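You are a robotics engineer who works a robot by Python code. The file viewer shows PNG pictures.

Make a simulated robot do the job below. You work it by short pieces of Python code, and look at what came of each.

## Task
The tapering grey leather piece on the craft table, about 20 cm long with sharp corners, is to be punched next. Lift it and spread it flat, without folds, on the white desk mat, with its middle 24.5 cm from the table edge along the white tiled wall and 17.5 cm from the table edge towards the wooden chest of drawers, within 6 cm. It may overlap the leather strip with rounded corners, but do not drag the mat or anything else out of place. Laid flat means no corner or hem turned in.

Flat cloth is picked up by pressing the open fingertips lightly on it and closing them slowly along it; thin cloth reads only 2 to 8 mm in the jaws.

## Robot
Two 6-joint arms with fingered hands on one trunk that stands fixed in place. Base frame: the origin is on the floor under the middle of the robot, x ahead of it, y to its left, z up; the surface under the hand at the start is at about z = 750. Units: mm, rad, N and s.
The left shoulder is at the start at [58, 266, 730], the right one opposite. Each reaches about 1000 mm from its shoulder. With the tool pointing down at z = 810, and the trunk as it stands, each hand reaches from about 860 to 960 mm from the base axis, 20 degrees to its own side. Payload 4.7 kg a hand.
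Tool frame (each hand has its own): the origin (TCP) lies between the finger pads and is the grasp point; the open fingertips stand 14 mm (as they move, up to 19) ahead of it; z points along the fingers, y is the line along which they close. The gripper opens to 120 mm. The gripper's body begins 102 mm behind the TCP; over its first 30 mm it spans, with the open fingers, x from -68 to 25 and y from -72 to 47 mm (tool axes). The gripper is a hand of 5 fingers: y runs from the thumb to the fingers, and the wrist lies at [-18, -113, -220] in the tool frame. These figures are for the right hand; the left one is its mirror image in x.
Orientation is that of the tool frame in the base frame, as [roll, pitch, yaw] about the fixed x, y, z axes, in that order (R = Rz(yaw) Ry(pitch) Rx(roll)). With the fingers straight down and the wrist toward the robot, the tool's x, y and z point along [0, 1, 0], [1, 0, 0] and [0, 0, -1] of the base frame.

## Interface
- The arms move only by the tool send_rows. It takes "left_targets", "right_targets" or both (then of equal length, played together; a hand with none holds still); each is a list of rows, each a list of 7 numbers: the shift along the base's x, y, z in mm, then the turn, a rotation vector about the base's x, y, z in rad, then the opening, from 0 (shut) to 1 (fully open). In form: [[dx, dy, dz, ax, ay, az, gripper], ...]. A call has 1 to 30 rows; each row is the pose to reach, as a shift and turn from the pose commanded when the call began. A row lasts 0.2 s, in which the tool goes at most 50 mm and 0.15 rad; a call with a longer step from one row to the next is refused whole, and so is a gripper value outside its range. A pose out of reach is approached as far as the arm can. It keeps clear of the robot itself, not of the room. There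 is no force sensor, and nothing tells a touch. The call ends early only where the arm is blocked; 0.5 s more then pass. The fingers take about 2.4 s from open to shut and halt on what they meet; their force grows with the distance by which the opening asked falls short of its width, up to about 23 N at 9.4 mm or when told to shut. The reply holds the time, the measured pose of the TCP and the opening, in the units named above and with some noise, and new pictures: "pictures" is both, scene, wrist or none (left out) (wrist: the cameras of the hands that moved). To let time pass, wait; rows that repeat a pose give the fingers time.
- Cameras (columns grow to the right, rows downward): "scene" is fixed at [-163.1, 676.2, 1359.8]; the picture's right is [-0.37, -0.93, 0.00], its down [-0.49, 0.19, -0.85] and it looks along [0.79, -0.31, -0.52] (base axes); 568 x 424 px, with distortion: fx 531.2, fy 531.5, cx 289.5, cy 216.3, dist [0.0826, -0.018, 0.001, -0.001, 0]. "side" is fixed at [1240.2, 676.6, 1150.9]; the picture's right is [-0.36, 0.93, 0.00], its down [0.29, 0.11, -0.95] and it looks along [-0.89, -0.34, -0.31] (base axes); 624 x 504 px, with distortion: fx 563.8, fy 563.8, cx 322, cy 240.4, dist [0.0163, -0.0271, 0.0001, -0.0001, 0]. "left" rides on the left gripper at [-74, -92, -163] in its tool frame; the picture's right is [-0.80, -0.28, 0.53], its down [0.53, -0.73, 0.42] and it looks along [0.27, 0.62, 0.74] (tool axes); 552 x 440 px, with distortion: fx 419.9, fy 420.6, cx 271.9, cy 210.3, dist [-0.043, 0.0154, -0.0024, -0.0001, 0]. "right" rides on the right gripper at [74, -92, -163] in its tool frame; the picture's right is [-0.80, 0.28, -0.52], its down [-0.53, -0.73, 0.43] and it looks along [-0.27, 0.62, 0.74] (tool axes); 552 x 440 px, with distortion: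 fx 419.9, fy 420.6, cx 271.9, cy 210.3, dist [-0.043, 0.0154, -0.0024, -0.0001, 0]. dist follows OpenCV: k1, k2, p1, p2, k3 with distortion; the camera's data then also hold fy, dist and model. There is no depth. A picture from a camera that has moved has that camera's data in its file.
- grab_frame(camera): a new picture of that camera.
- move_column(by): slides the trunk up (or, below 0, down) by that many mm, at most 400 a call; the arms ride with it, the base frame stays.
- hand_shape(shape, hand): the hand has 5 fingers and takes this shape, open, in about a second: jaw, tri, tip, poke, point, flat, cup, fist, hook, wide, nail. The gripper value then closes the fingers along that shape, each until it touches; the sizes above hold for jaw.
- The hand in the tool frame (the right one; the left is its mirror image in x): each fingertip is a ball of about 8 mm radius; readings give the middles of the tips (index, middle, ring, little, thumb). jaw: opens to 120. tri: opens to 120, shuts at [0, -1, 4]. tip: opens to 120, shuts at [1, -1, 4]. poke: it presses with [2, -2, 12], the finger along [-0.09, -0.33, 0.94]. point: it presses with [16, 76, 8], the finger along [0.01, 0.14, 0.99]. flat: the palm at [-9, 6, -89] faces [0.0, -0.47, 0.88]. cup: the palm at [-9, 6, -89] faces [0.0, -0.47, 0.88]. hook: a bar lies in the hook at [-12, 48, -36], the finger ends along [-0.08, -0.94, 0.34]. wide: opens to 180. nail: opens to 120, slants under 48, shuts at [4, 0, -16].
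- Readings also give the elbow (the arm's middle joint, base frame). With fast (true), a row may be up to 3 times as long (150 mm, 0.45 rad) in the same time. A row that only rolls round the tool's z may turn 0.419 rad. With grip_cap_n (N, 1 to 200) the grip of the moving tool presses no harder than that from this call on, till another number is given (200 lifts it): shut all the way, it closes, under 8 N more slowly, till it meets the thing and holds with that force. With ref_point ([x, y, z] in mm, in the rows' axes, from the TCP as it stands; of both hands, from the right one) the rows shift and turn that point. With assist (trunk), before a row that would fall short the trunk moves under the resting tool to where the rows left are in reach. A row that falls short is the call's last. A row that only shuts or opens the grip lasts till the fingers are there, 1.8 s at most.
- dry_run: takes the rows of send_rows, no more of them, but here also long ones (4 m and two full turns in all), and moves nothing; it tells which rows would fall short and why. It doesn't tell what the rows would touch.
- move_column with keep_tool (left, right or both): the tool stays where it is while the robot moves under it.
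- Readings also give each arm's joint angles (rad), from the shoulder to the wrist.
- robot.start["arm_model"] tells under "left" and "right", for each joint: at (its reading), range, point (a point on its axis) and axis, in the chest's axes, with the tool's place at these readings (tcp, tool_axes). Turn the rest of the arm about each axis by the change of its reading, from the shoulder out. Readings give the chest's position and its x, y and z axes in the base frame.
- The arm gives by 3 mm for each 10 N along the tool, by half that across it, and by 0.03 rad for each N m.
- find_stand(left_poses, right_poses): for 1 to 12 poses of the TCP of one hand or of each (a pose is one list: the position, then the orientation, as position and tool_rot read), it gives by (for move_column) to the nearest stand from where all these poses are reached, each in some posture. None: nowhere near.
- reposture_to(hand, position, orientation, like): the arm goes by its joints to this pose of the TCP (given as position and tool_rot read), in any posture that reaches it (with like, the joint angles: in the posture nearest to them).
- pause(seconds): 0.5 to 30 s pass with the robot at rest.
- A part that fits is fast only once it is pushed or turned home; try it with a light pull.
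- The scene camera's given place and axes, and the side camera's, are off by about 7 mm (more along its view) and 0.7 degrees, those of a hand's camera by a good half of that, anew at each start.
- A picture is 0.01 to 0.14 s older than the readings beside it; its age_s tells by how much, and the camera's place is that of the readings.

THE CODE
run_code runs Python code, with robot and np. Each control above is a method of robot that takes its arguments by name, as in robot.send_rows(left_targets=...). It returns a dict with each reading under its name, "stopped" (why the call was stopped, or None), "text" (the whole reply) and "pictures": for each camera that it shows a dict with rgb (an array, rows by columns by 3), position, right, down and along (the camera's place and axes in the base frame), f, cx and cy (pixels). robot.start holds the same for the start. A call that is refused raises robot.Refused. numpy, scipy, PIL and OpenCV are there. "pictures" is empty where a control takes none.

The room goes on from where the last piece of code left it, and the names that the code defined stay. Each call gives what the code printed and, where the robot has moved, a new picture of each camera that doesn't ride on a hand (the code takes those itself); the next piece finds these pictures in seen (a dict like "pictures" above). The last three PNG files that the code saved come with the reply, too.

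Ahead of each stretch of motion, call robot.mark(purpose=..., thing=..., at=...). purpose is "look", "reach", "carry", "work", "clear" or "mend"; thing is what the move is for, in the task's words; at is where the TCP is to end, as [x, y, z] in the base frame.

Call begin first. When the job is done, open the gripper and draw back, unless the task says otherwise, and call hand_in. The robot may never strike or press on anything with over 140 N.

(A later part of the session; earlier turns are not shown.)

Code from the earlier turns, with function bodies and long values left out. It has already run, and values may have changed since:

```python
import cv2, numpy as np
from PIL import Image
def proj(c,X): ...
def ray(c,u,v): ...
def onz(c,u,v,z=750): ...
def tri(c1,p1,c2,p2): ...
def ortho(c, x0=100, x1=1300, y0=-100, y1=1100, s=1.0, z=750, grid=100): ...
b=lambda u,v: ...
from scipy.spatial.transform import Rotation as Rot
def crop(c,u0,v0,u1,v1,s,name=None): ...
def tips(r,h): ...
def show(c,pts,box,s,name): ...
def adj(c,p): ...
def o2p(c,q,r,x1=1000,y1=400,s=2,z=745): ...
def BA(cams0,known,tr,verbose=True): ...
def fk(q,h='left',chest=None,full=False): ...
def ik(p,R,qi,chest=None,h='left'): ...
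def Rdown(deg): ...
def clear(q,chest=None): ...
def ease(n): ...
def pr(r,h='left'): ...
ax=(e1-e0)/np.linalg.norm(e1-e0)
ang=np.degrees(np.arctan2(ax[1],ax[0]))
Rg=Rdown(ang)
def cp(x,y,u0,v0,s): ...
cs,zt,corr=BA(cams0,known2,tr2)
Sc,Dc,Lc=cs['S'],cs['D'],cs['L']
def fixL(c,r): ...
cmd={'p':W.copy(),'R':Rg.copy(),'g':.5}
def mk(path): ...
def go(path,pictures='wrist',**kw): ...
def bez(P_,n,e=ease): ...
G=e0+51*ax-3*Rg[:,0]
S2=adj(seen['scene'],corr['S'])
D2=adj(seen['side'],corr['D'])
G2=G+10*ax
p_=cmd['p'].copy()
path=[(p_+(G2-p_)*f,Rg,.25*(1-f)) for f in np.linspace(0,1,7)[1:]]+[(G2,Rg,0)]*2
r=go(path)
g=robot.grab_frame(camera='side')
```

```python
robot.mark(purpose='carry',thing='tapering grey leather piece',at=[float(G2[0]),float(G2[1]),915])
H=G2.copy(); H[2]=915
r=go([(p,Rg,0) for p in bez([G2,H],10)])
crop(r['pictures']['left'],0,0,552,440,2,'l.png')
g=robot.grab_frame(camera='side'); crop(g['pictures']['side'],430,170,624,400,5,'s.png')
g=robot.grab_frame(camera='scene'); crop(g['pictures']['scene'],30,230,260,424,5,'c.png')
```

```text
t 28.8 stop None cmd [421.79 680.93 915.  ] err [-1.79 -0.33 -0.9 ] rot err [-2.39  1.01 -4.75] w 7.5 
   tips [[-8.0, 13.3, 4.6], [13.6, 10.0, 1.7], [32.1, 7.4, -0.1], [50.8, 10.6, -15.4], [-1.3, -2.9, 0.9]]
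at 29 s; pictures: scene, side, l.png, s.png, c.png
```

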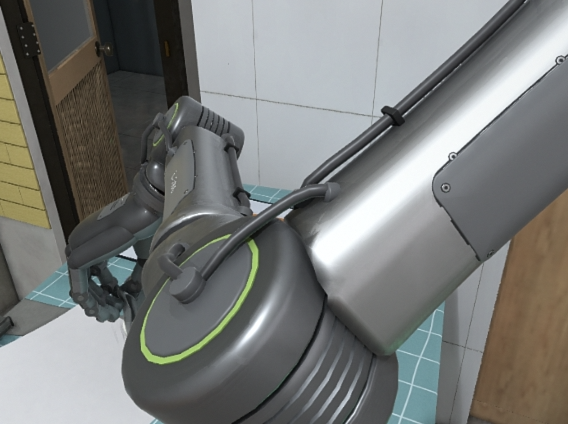

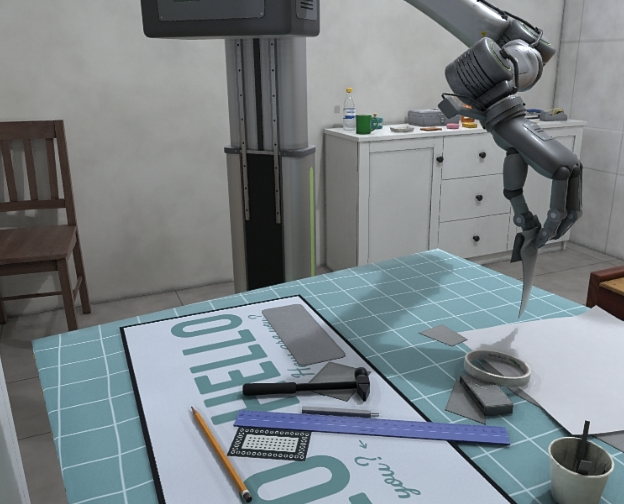

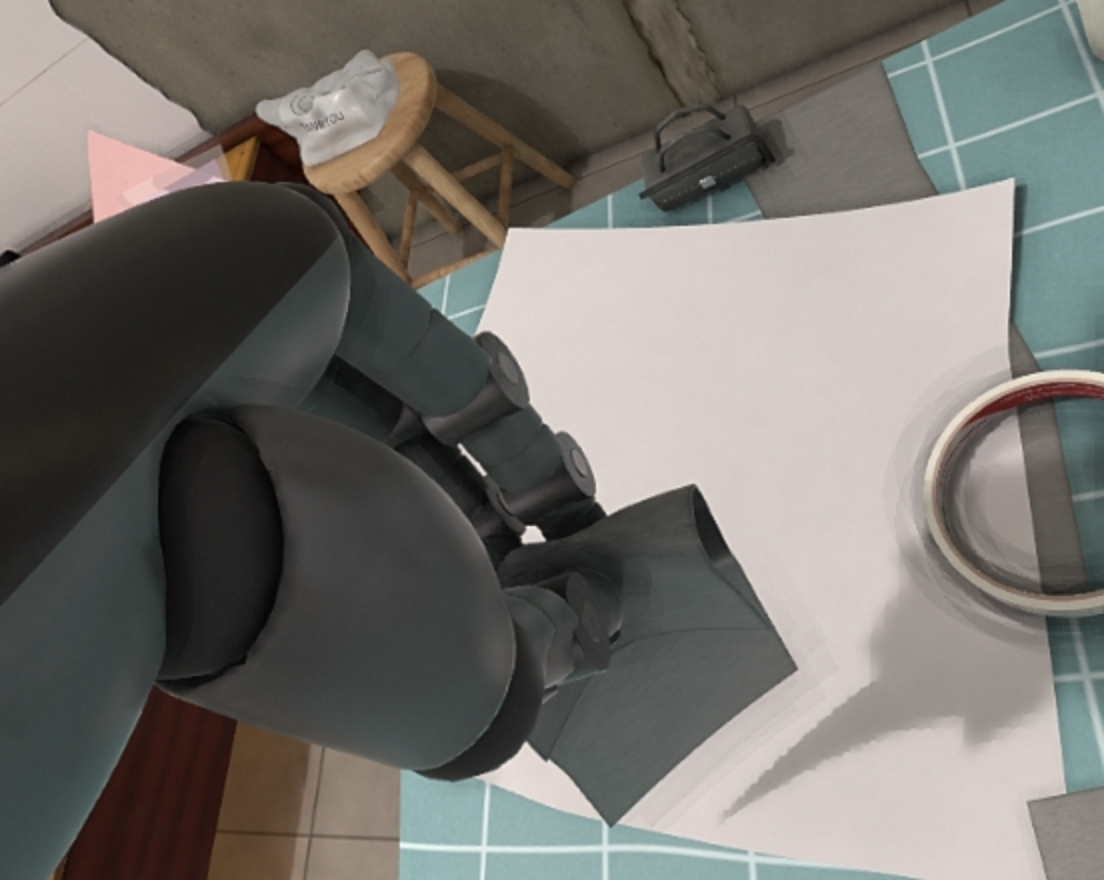

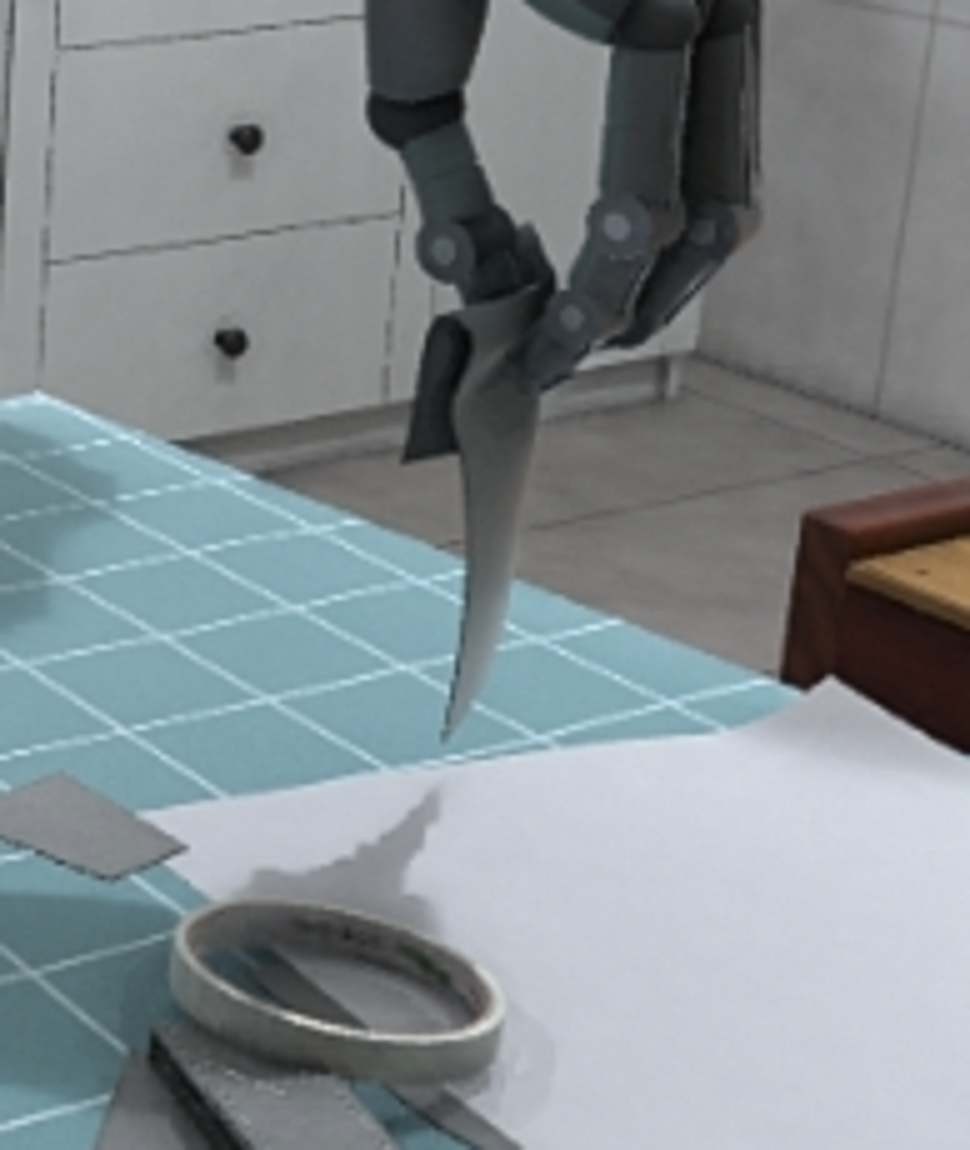

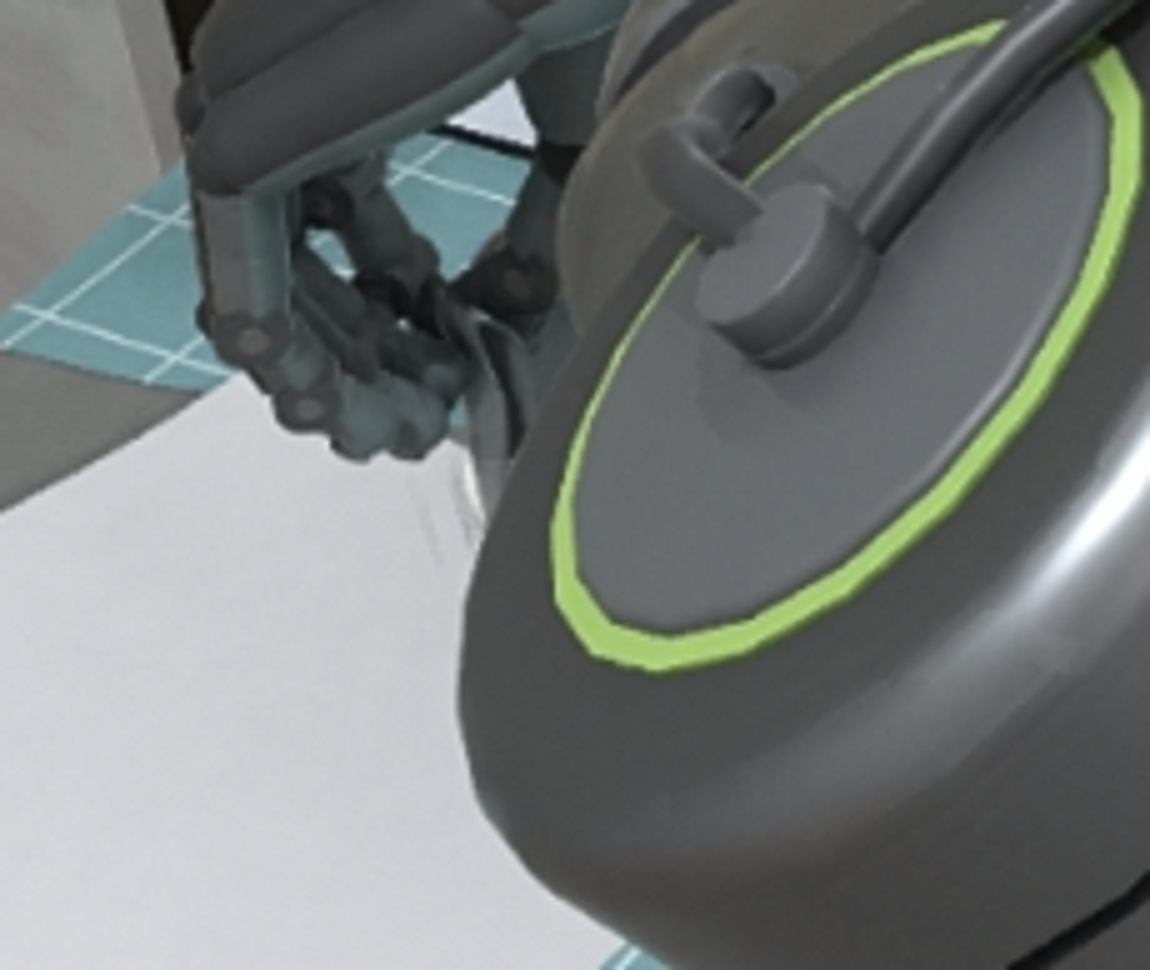

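```python
D3=adj(robot.grab_frame(camera='side')['pictures']['side'],corr['D']); L3=fixL(r['pictures']['left'],r)
def tool(X,r): return Rot.from_euler('xyz',r['left_tool_rot']).as_matrix().T@(X-np.array(r['left_position']))
for n,l,s in [('bottom A',(797,668),(443,742)),('bottom A with other',(611,826),(443,742)),('bottom B',(611,826),(470,700)),('tail A',(767,630),(402,462)),('fold A',(694,485),(445,314))]:
    X,e=tri(L3,cp(*l,0,0,2),D3,cp(*s,430,170,5)); print(n,X,np.array(e),tool(X,r))
corner=onz(Sc,*b(1357,640),zt); cornerD=onz(Dc,*b(96,1022),zt)
wall2=onz(Sc,*b(512,519),zt); near2=onz(Sc,*b(1308,1270),zt); near3=onz(Dc,*b(1314,745),zt)
K=(corner+cornerD)/2
eu=(wall2-corner);eu/=np.linalg.norm(eu); ev=near3-cornerD; ev/=np.linalg.norm(ev)
goal=K+175*eu+245*ev; print(corner,cornerD,'goal',goal)
A=np.array([np.cos(np.radians(45)),np.sin(np.radians(45)),0]); B=np.array([-A[1],A[0],0])
def outline(im,pts,x1,y1,s,col=(255,0,0)):
    q=np.array([[(y1-p[1])*s,(x1-p[0])*s] for p in pts]).astype(np.int32); cv2.polylines(im,[q],True,col,1); return im
im=ortho(Sc,350,800,-30,520,2,zt,50)
outline(im,[goal-99*A+37*B,goal-99*A-37*B,goal+99*A-42*B,goal+99*A+42*B],800,520,2)
Image.fromarray(im).save('plan.png')
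```

```text
bottom A [437.86 675.25 792.  ] [0.75 0.75] [-18.53   2.35 122.09]
bottom A with other [348.01 687.87 759.2 ] [15.5 15.5] [ 69.13 -20.97 154.96]
bottom B [350.28 689.05 772.78] [9.11 9.11] [ 67.49 -19.04 141.37]
tail A [443.85 656.05 878.86] [0.3 0.3] [-31.54 -13.22  35.27]
fold A [458.62 664.87 928.66] [1.64 1.64] [-41.7    0.54 -14.56]
[669.65 -15.98 751.12] [680.08 -14.52 751.12] goal [590.51 272.19 751.12]
at 29 s; pictures: plan.png
```

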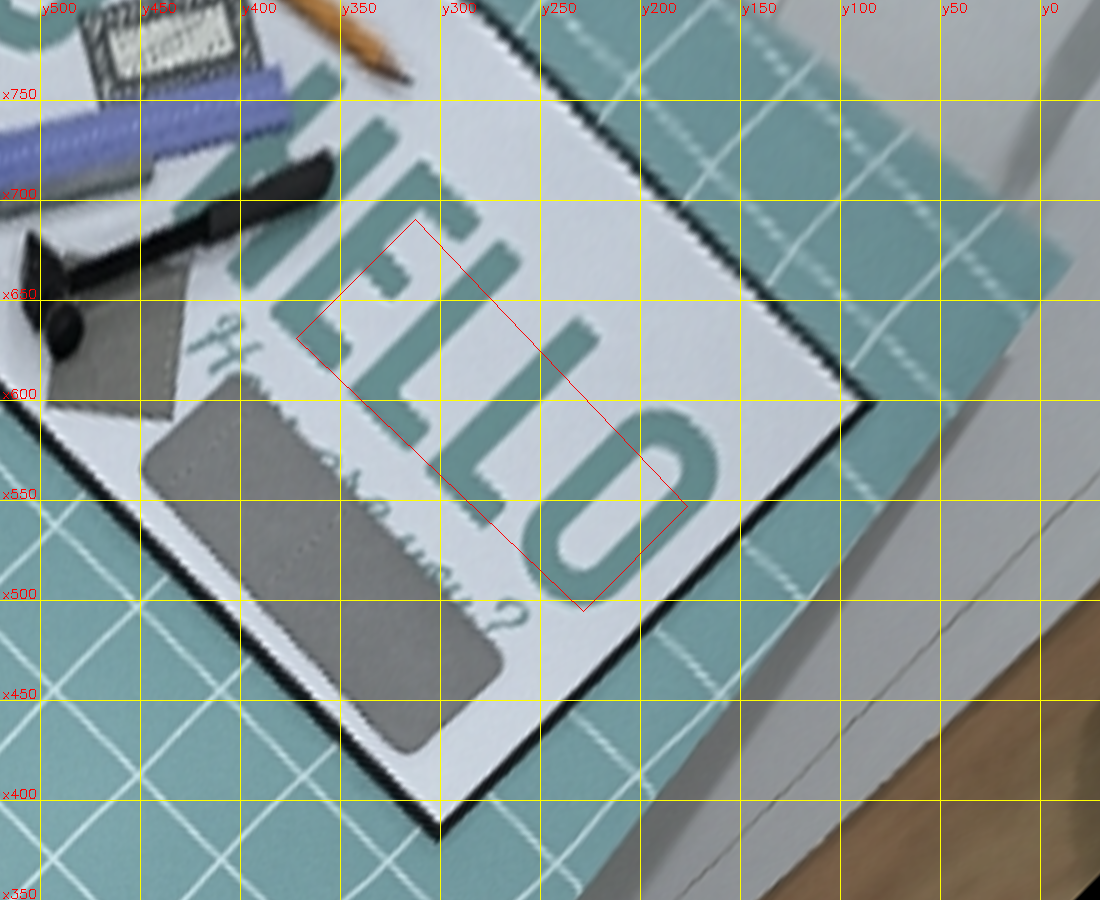

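```python
XA=tri(L3,cp(797,668,0,0,2),D3,cp(443,742,430,170,5))[0]; d=ray(L3,*cp(611,826,0,0,2)); o=L3['position']-XA
bb=d@o; disc=bb*bb-(o@o-85**2); 
for t in (-bb-disc**.5,-bb+disc**.5): X=L3['position']+t*d; print(X,tool(X,r),proj(D3,X)*5-np.array([430,170])*5)
yaw=42
T0=goal+100*A-12*B; T0[2]=905
pts=bez([H,[455,540,950],[560,370,950],T0],16)
path=[(p,Rdown(ang+(yaw-ang)*f),0) for p,f in zip(pts,ease(16))]
print(np.array(pts).round()); print(max(np.linalg.norm(np.diff([H]+pts,axis=0),axis=1)))
dr=robot.dry_run(left_targets=mk(path))['text']; print(dr)
if dr.startswith('every row'):
    robot.mark(purpose='carry',thing='tapering grey leather piece',at=[float(goal[0]-20*A[0]),float(goal[1]-20*A[1]),767])
    r=go(path)
    crop(r['pictures']['left'],0,0,552,440,2,'l.png')
    g=robot.grab_frame(camera='side'); crop(g['pictures']['side'],130,170,400,420,4,'s.png')
    g=robot.grab_frame(camera='scene'); crop(g['pictures']['scene'],200,130,450,350,4,'c.png')
```

```text
[371.92 669.09 845.29] [ 39.78 -29.17  68.89] [448.9  491.45]
[354.23 690.41 793.11] [ 64.39 -16.31 121.03] [506.24 634.94]
[[423. 677. 916.]
 [426. 665. 919.]
 [432. 645. 923.]
 [441. 618. 928.]
 [454. 584. 933.]
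 [471. 547. 937.]
 [492. 507. 940.]
 [517. 468. 940.]
 [544. 432. 938.]
 [571. 401. 934.]
 [598. 376. 928.]
 [622. 358. 922.]
 [642. 346. 915.]
 [657. 339. 910.]
 [667. 335. 906.]
 [670. 334. 905.]]
46.264562861641956
every row is in reach
left fingertips at the last pose, as now bent (base frame): [[685.0, 337.0, 901.0], [668.0, 351.0, 903.0], [654.0, 364.0, 905.0], [644.0, 379.0, 920.0], [669.0, 331.0, 905.0]]
t 33.3 stop None cmd [669.71 334.41 905.  ] err [ 0.49 -0.51  0.  ] rot err [-1.16 -3.19  4.17] w 5.7 
   tips [[-9.5, 12.6, 4.9], [13.4, 9.2, 1.6], [32.0, 7.6, 0.6], [50.8, 9.5, -15.2], [-2.0, -2.8, 1.2]]
at 33 s; pictures: scene, side, l.png, s.png, c.png
```

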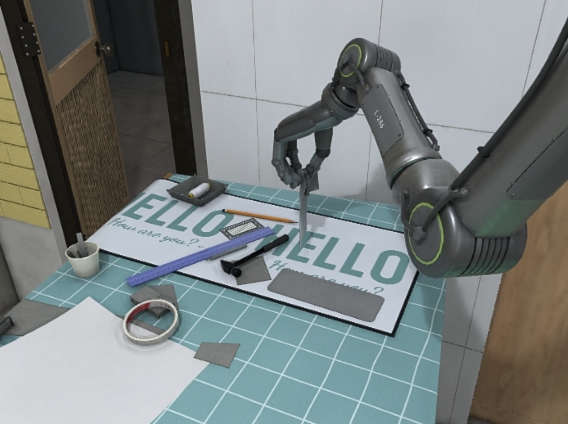

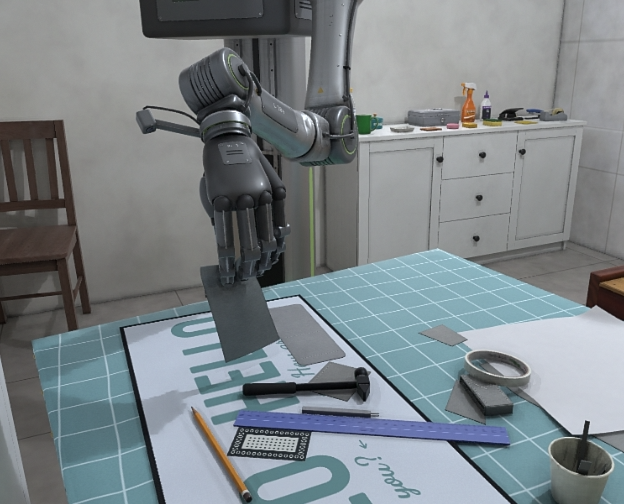

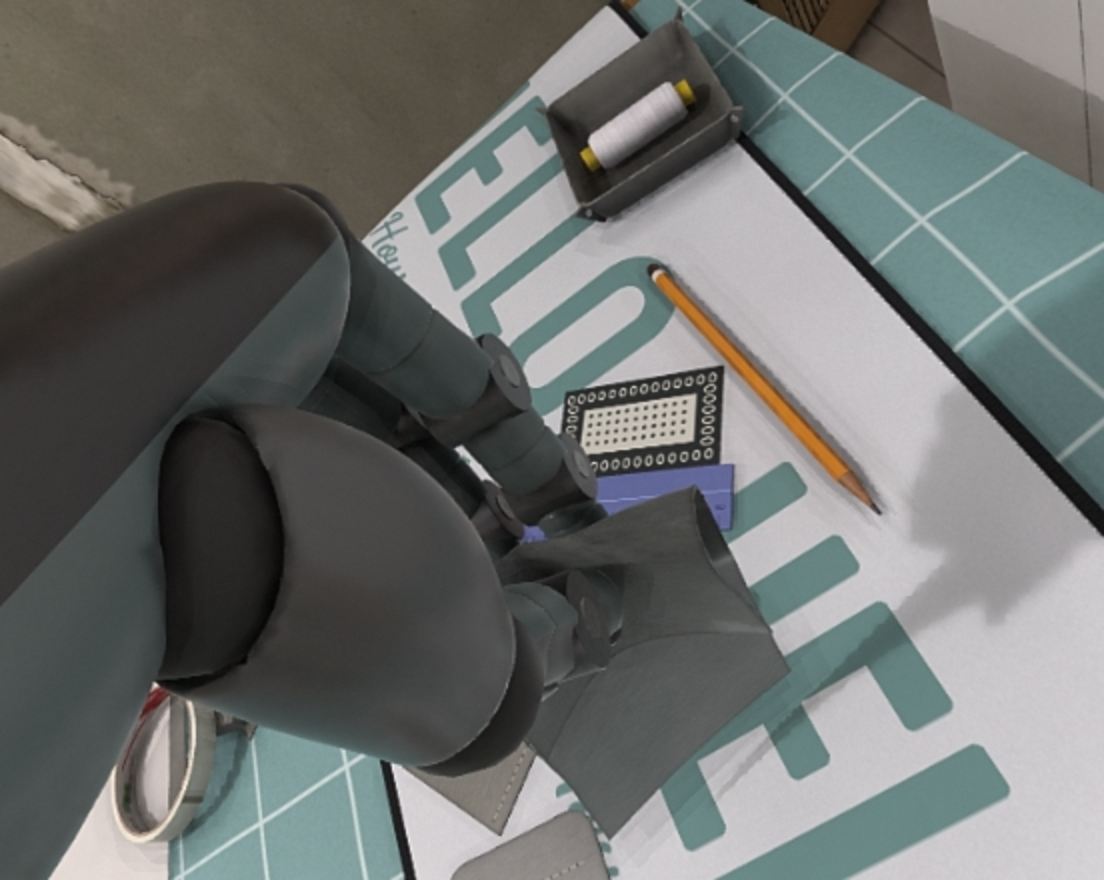

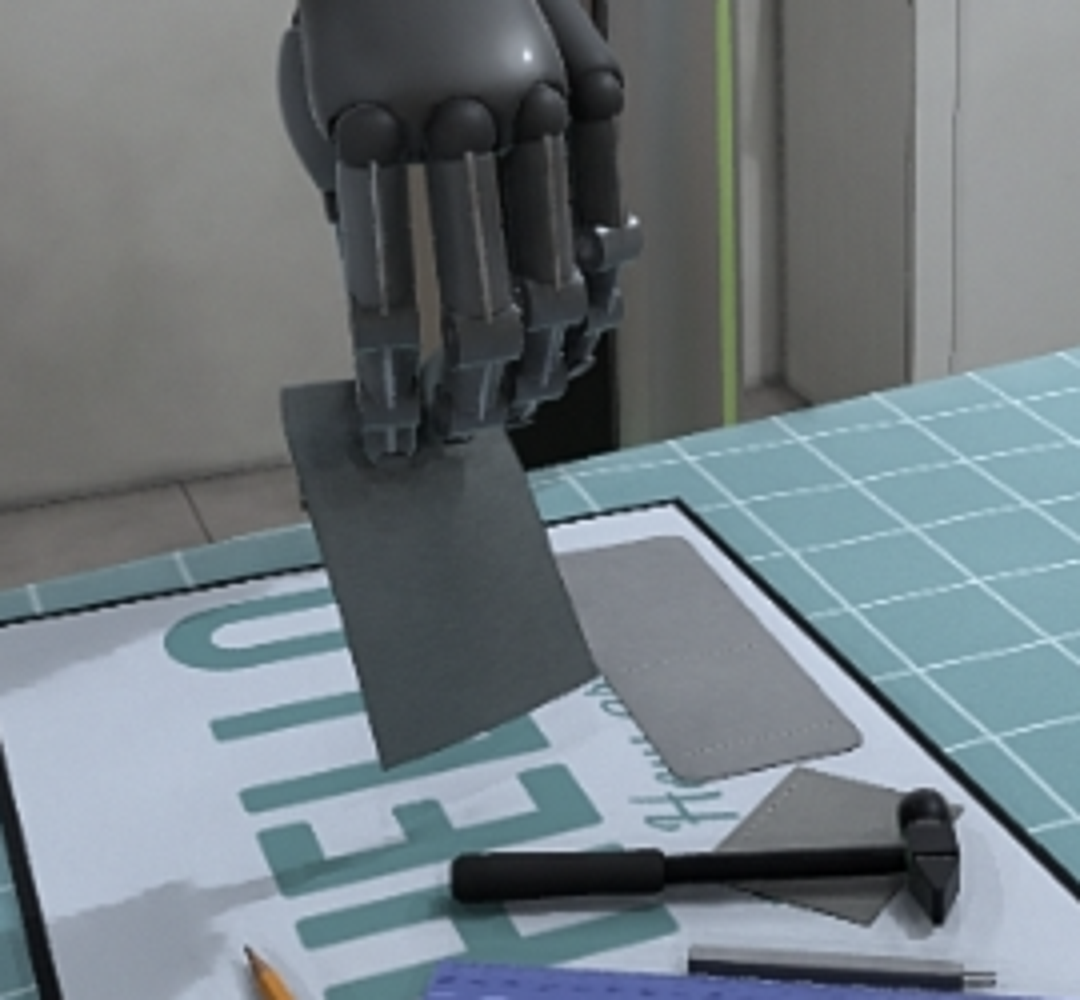

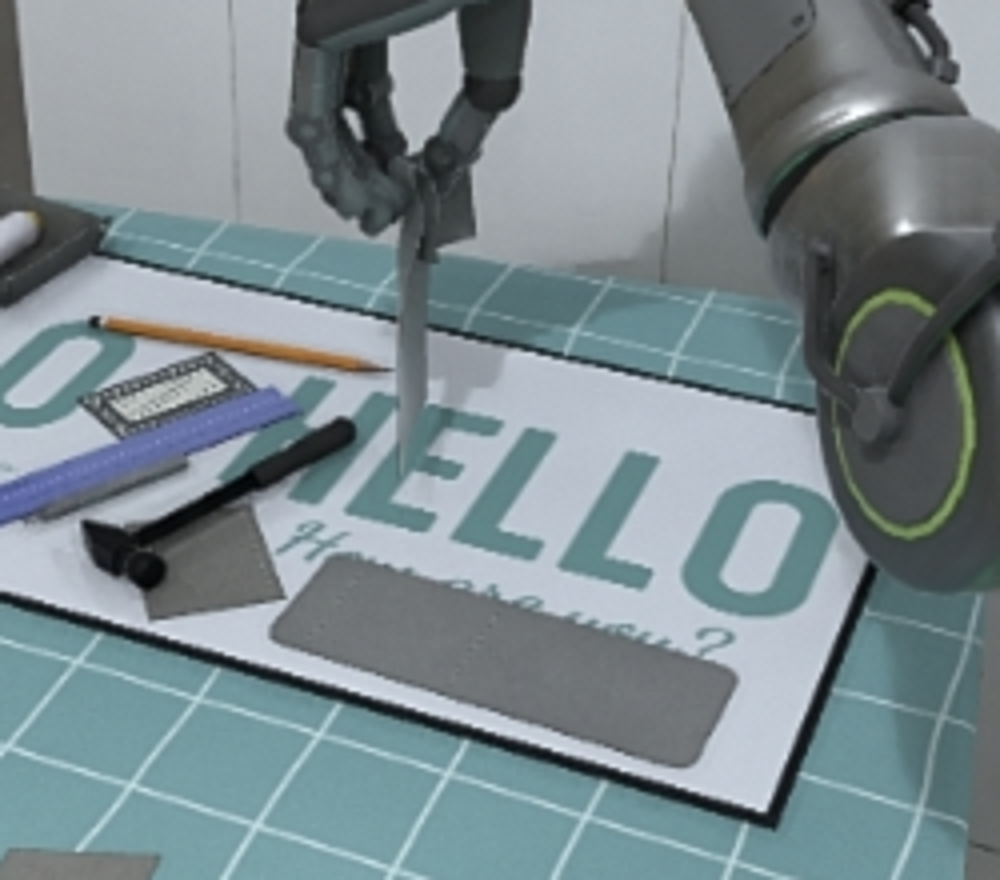

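```python
Ry=Rdown(yaw)
def sp(s,z,lat=0):
    p=T0-s*A+lat*B; p=p.copy(); p[2]=z; return p
sz=[(-2,899),(-4,889),(-3,880),(5,874),(19,871),(35,867),(50,859),(63,848),(76,835),(88,821),(98,809),(105,800),(108,796)]
path=[(sp(s,z),Ry,0) for s,z in sz]
dr=robot.dry_run(left_targets=mk(path))['text']; print(dr)
def looks(r):
    crop(r['pictures']['left'],0,0,552,440,2,'l.png')
    g=robot.grab_frame(camera='side'); crop(g['pictures']['side'],130,260,330,410,5,'s.png')
    g=robot.grab_frame(camera='scene'); crop(g['pictures']['scene'],260,200,440,340,6,'c.png')
if dr.startswith('every row'):
    r=go(path); looks(r)
```

```text
every row is in reach
left fingertips at the last pose, as now bent (base frame): [[609.0, 260.0, 791.0], [591.0, 274.0, 794.0], [577.0, 286.0, 796.0], [567.0, 302.0, 811.0], [592.0, 255.0, 795.0]]
t 36.3 stop None cmd [593.34 258.04 796.  ] err [-0.34  1.86  0.6 ] rot err [-1.16 -3.19  4.17] w 5.7 
   tips [[-9.5, 12.6, 4.9], [13.4, 9.2, 1.6], [32.0, 7.6, 0.6], [50.8, 9.5, -15.2], [-2.0, -2.8, 1.2]]
at 36 s; pictures: scene, side, l.png, s.png, c.png
```

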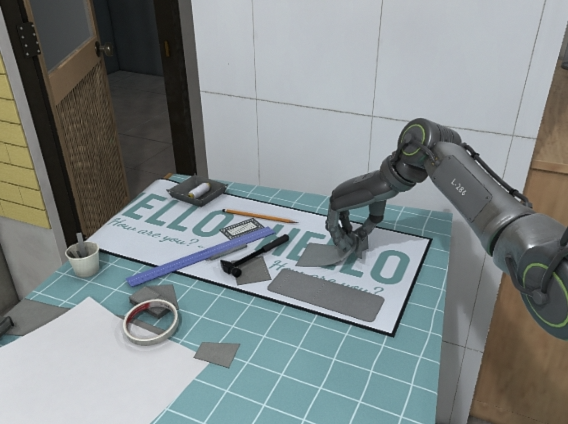

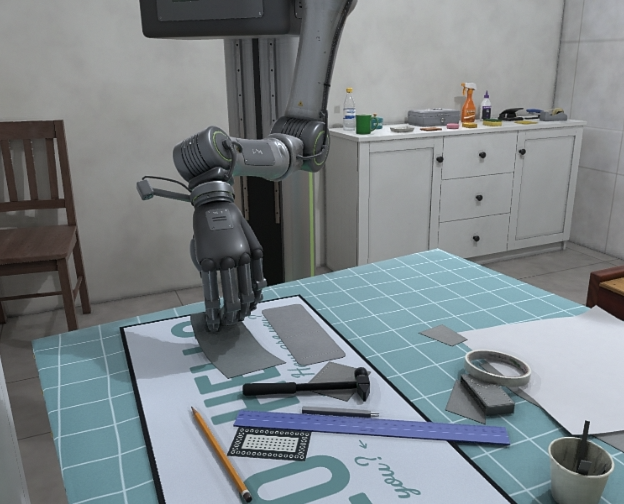

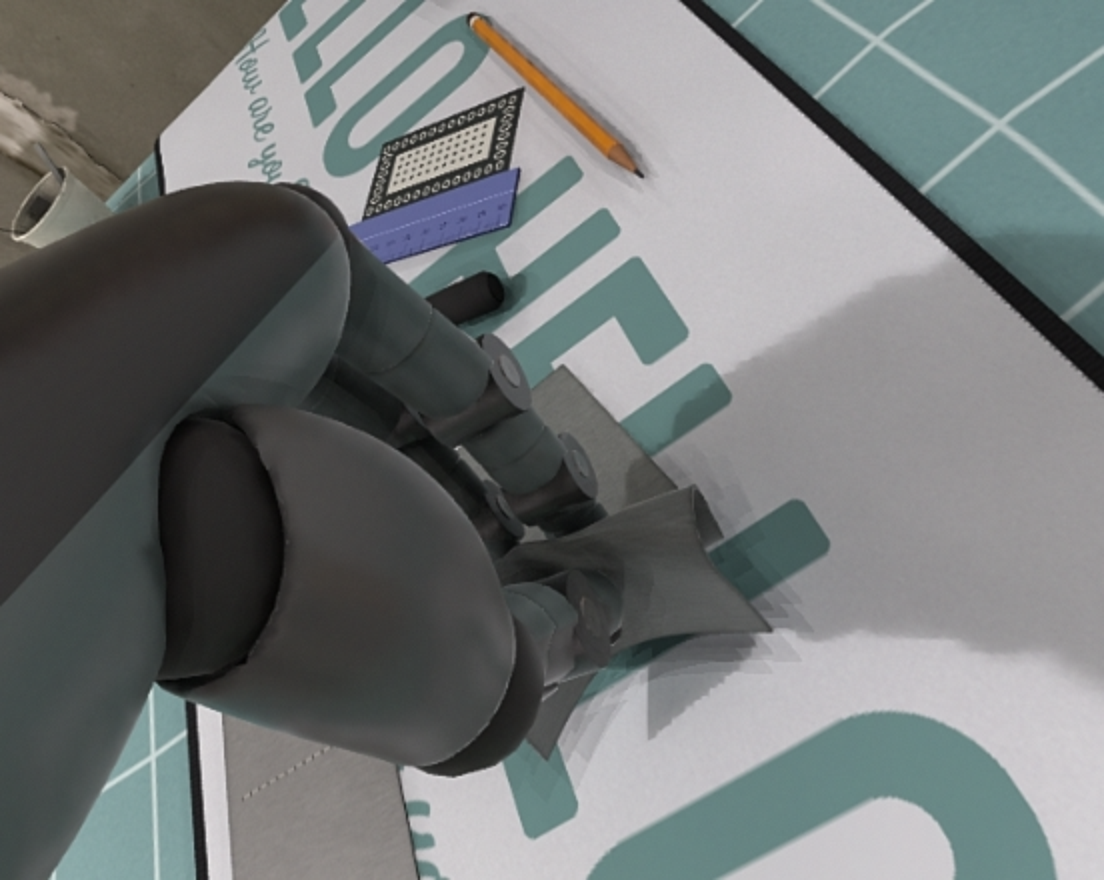

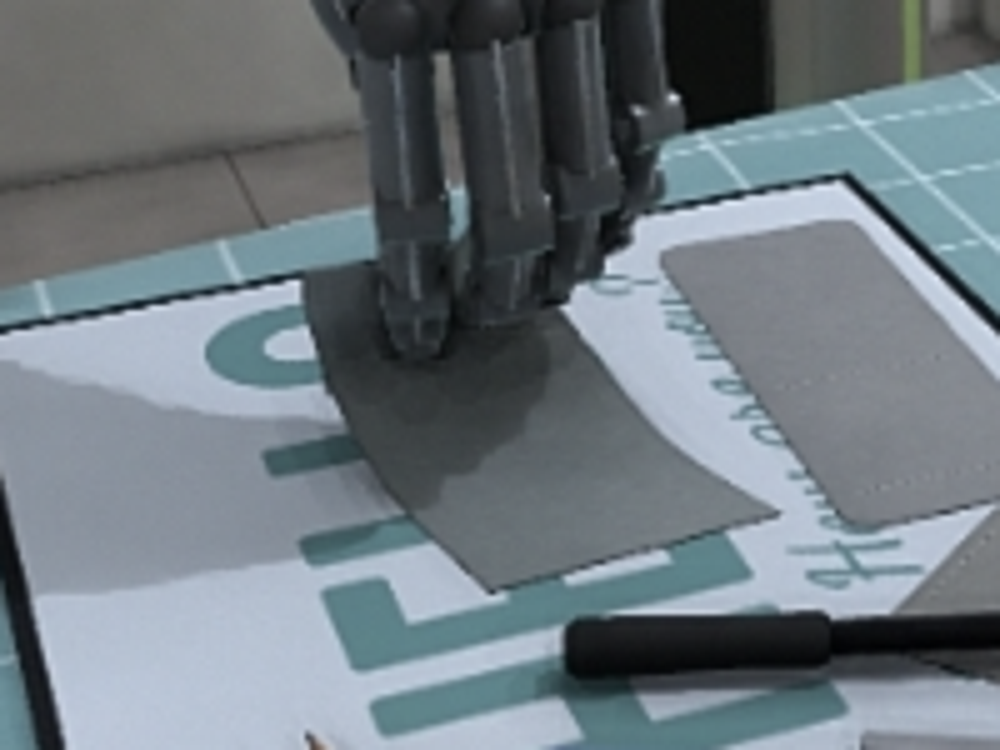

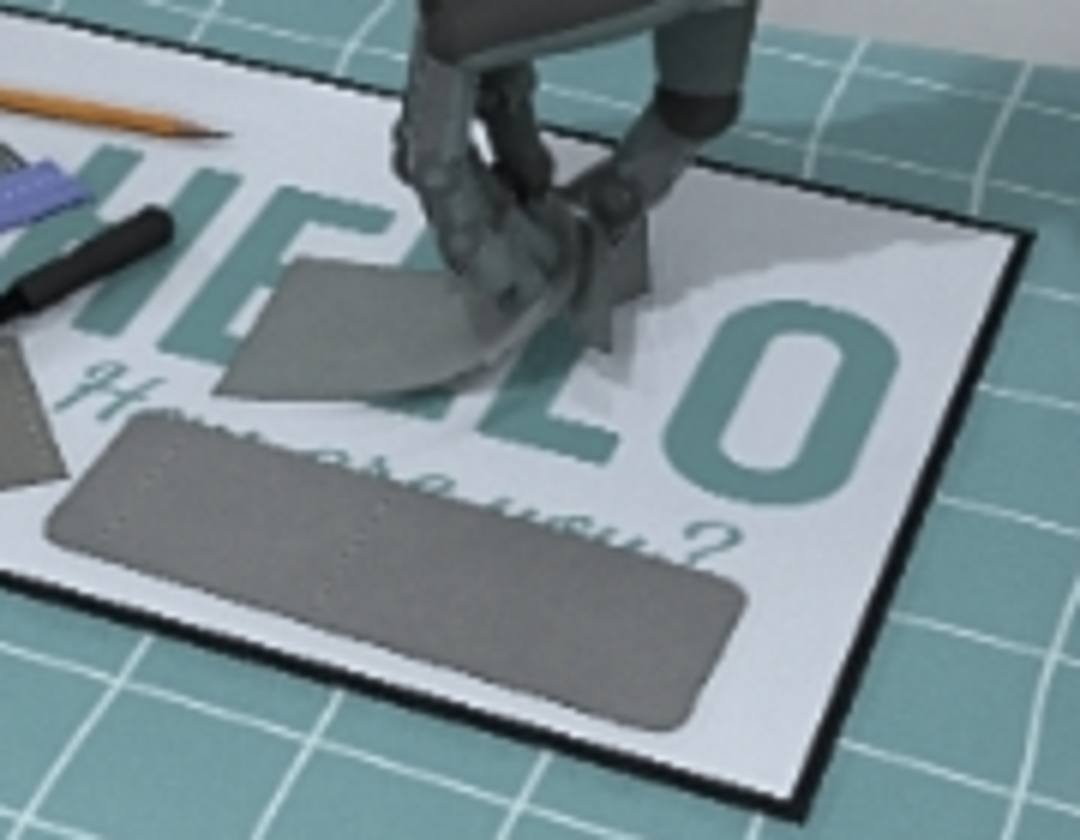

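```python
def cams(r):
    return adj(robot.grab_frame(camera='scene')['pictures']['scene'],corr['S']),adj(robot.grab_frame(camera='side')['pictures']['side'],corr['D']),fixL(r['pictures']['left'],r)
S4,D4,L4=cams(r)
ab=lambda X:np.array([(X-goal)@A,(X-goal)@B,X[2]])
for n,l,s in [('tailA',(773,631),(650,292)),('tailB',(548,758),(612,352)),('farA',(564,364),(297,259))]:
    X,e=tri(L4,cp(*l,0,0,2),S4,cp(*s,260,200,6)); print(n,X,np.array(e),'tool',tool(X,r),'ab',ab(X))
X,e=tri(D4,cp(780,514,130,260,5),S4,cp(214,395,260,200,6)); print('farB',X,e,ab(X)); print('tcp',ab(np.array(r['left_position'])))
```

```text
tailA [606.02 226.64 758.4 ] [0.64 0.64] tool [-33.26 -12.78  38.28] ab [-21.24 -43.17 758.4 ]
tailB [560.13 265.74 774.84] [0.77 0.77] tool [ 26.49 -20.44  21.65] ab [-26.04  16.93 774.84]
farA [676.6  323.07 751.83] [1.23 1.23] tool [ -9.3  104.29  44.96] ab [ 96.86 -24.9  751.83]
farB [611.05 378.08 753.16] [np.float64(0.0809627057511897), np.float64(0.08096270575126671)] [ 89.4   60.36 753.16]
tcp [ -6.93 -10.45 796.6 ]
at 36 s; pictures: none, as the robot has not moved
```

```python
path=[(sp(s,z),Ry,0) for s,z in [(108,792),(106.5,787),(105,782),(104,777),(104,773),(104,771)]]
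r=go(path); looks(r)
```

```text
t 37.8 stop None cmd [596.17 260.87 771.  ] err [-0.67  0.23 -1.  ] rot err [-1.16 -3.19  4.17] w 5.7 
   tips [[-9.5, 12.6, 4.9], [13.4, 9.2, 1.6], [32.0, 7.6, 0.6], [50.8, 9.5, -15.2], [-2.0, -2.8, 1.2]]
at 38 s; pictures: scene, side, l.png, s.png, c.png
```

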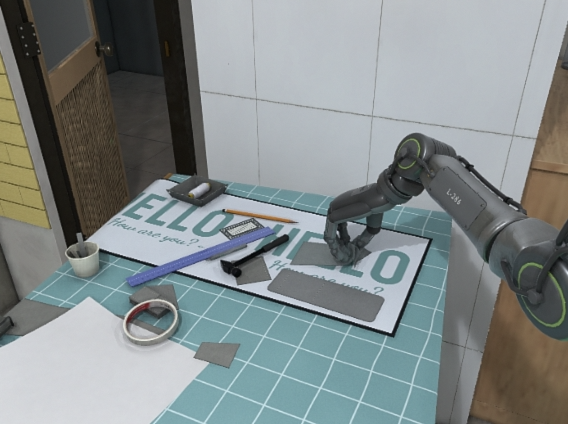

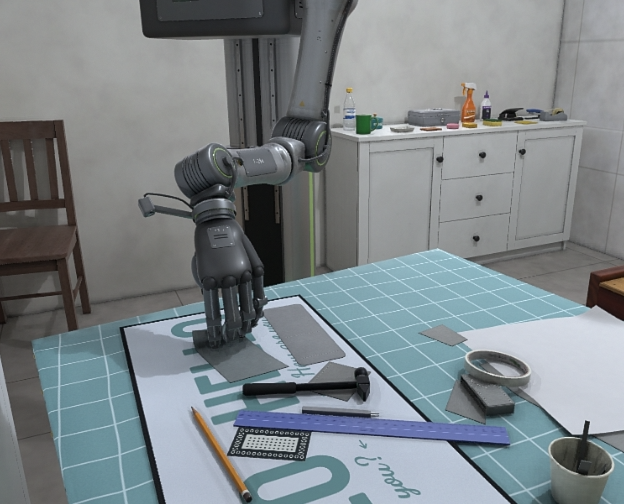

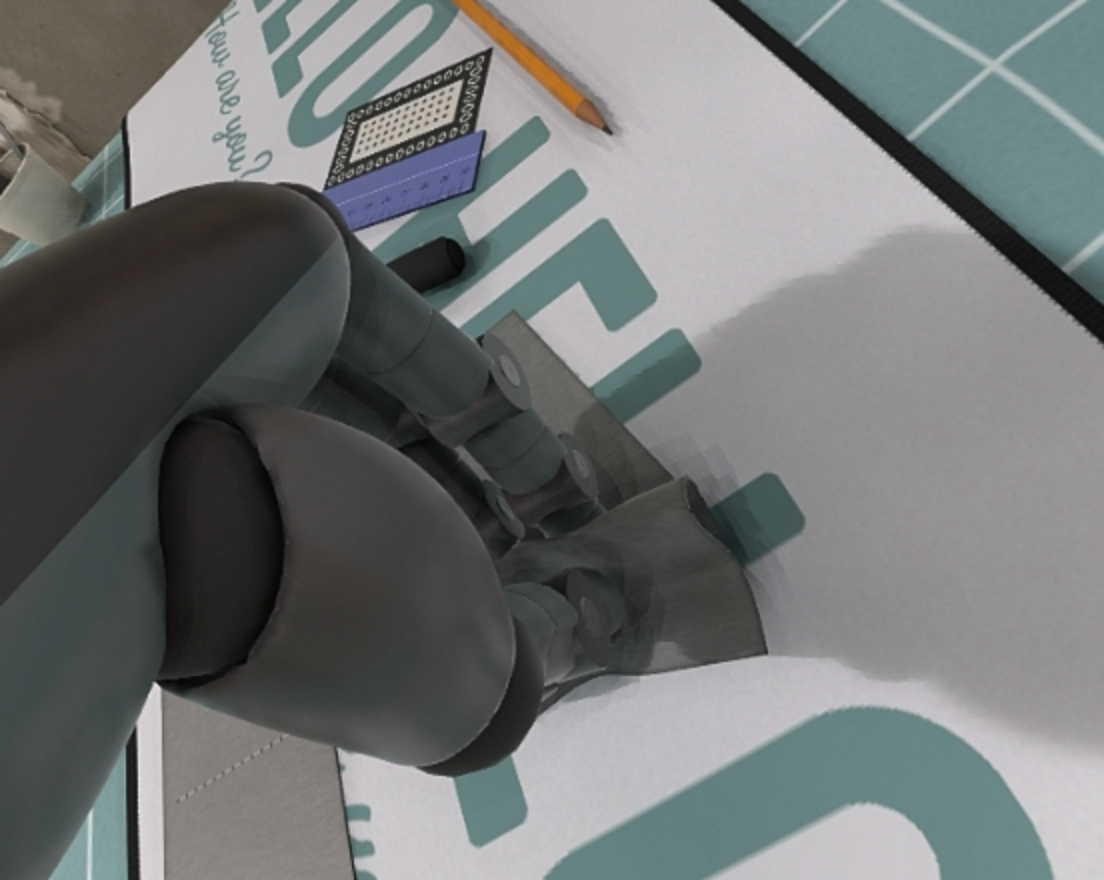

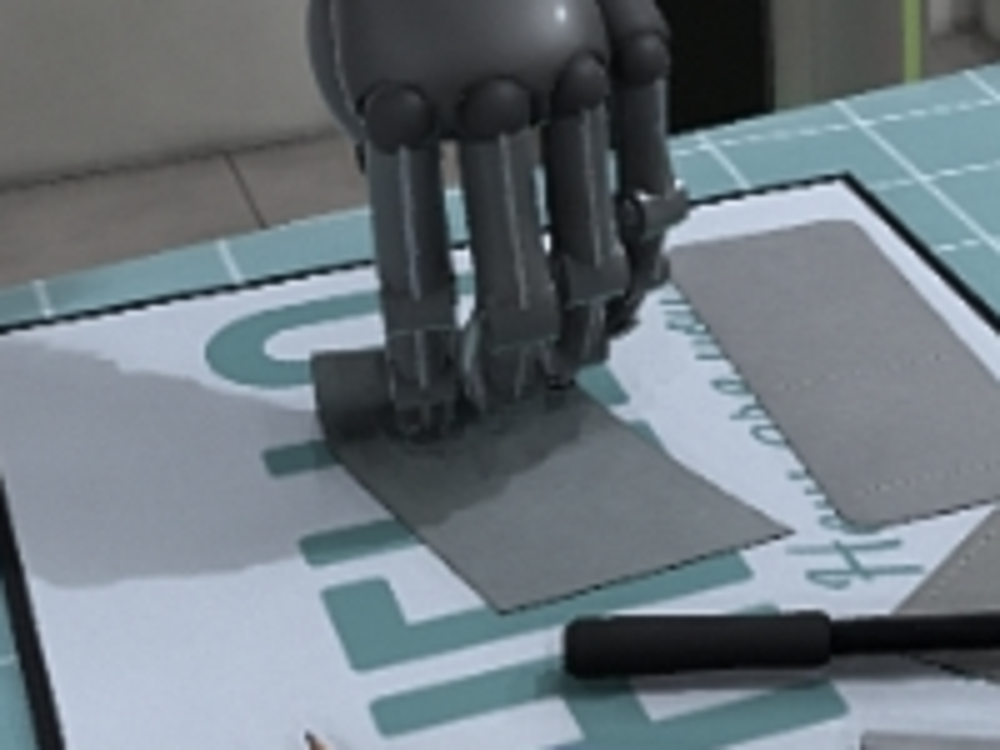

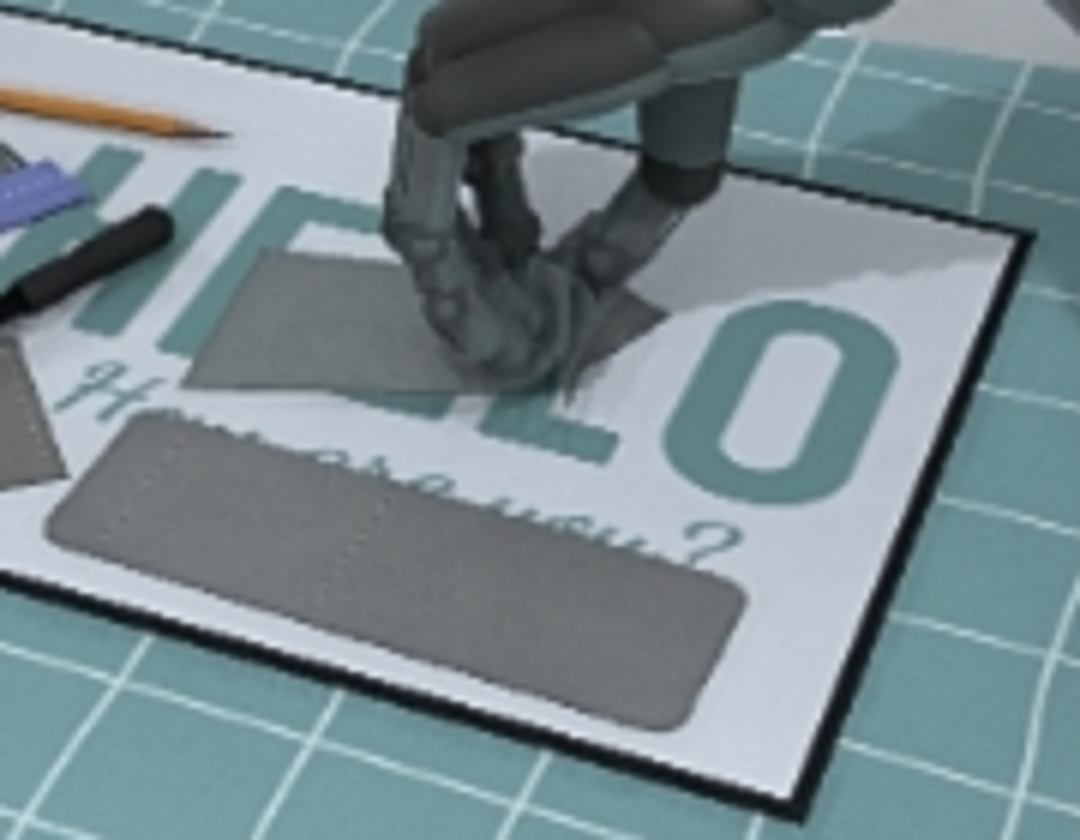

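```python
robot.mark(purpose='work',thing='tapering grey leather piece (spread it flat)',at=[float(v) for v in sp(130,765)])
path=[(sp(103.5,767.5),Ry,0),(sp(103,765.5),Ry,0)]
for g_ in np.linspace(0,.3,6)[1:]:
    path.append((sp(103+max(0,g_*60-3),765.2,-g_*8),Ry,float(g_)))
r=go(path); looks(r)
```

```text
t 39.9 stop None cmd [587.97 249.28 765.2 ] err [ 0.63 -0.68  1.9 ] rot err [-1.16 -3.19  4.17] w 47.0 
   tips [[-7.2, 30.4, 4.1], [12.1, 30.3, 3.6], [32.1, 26.3, 0.0], [50.5, 29.2, -15.3], [0.6, -32.2, 3.2]]
at 41 s; pictures: scene, side, l.png, s.png, c.png
```

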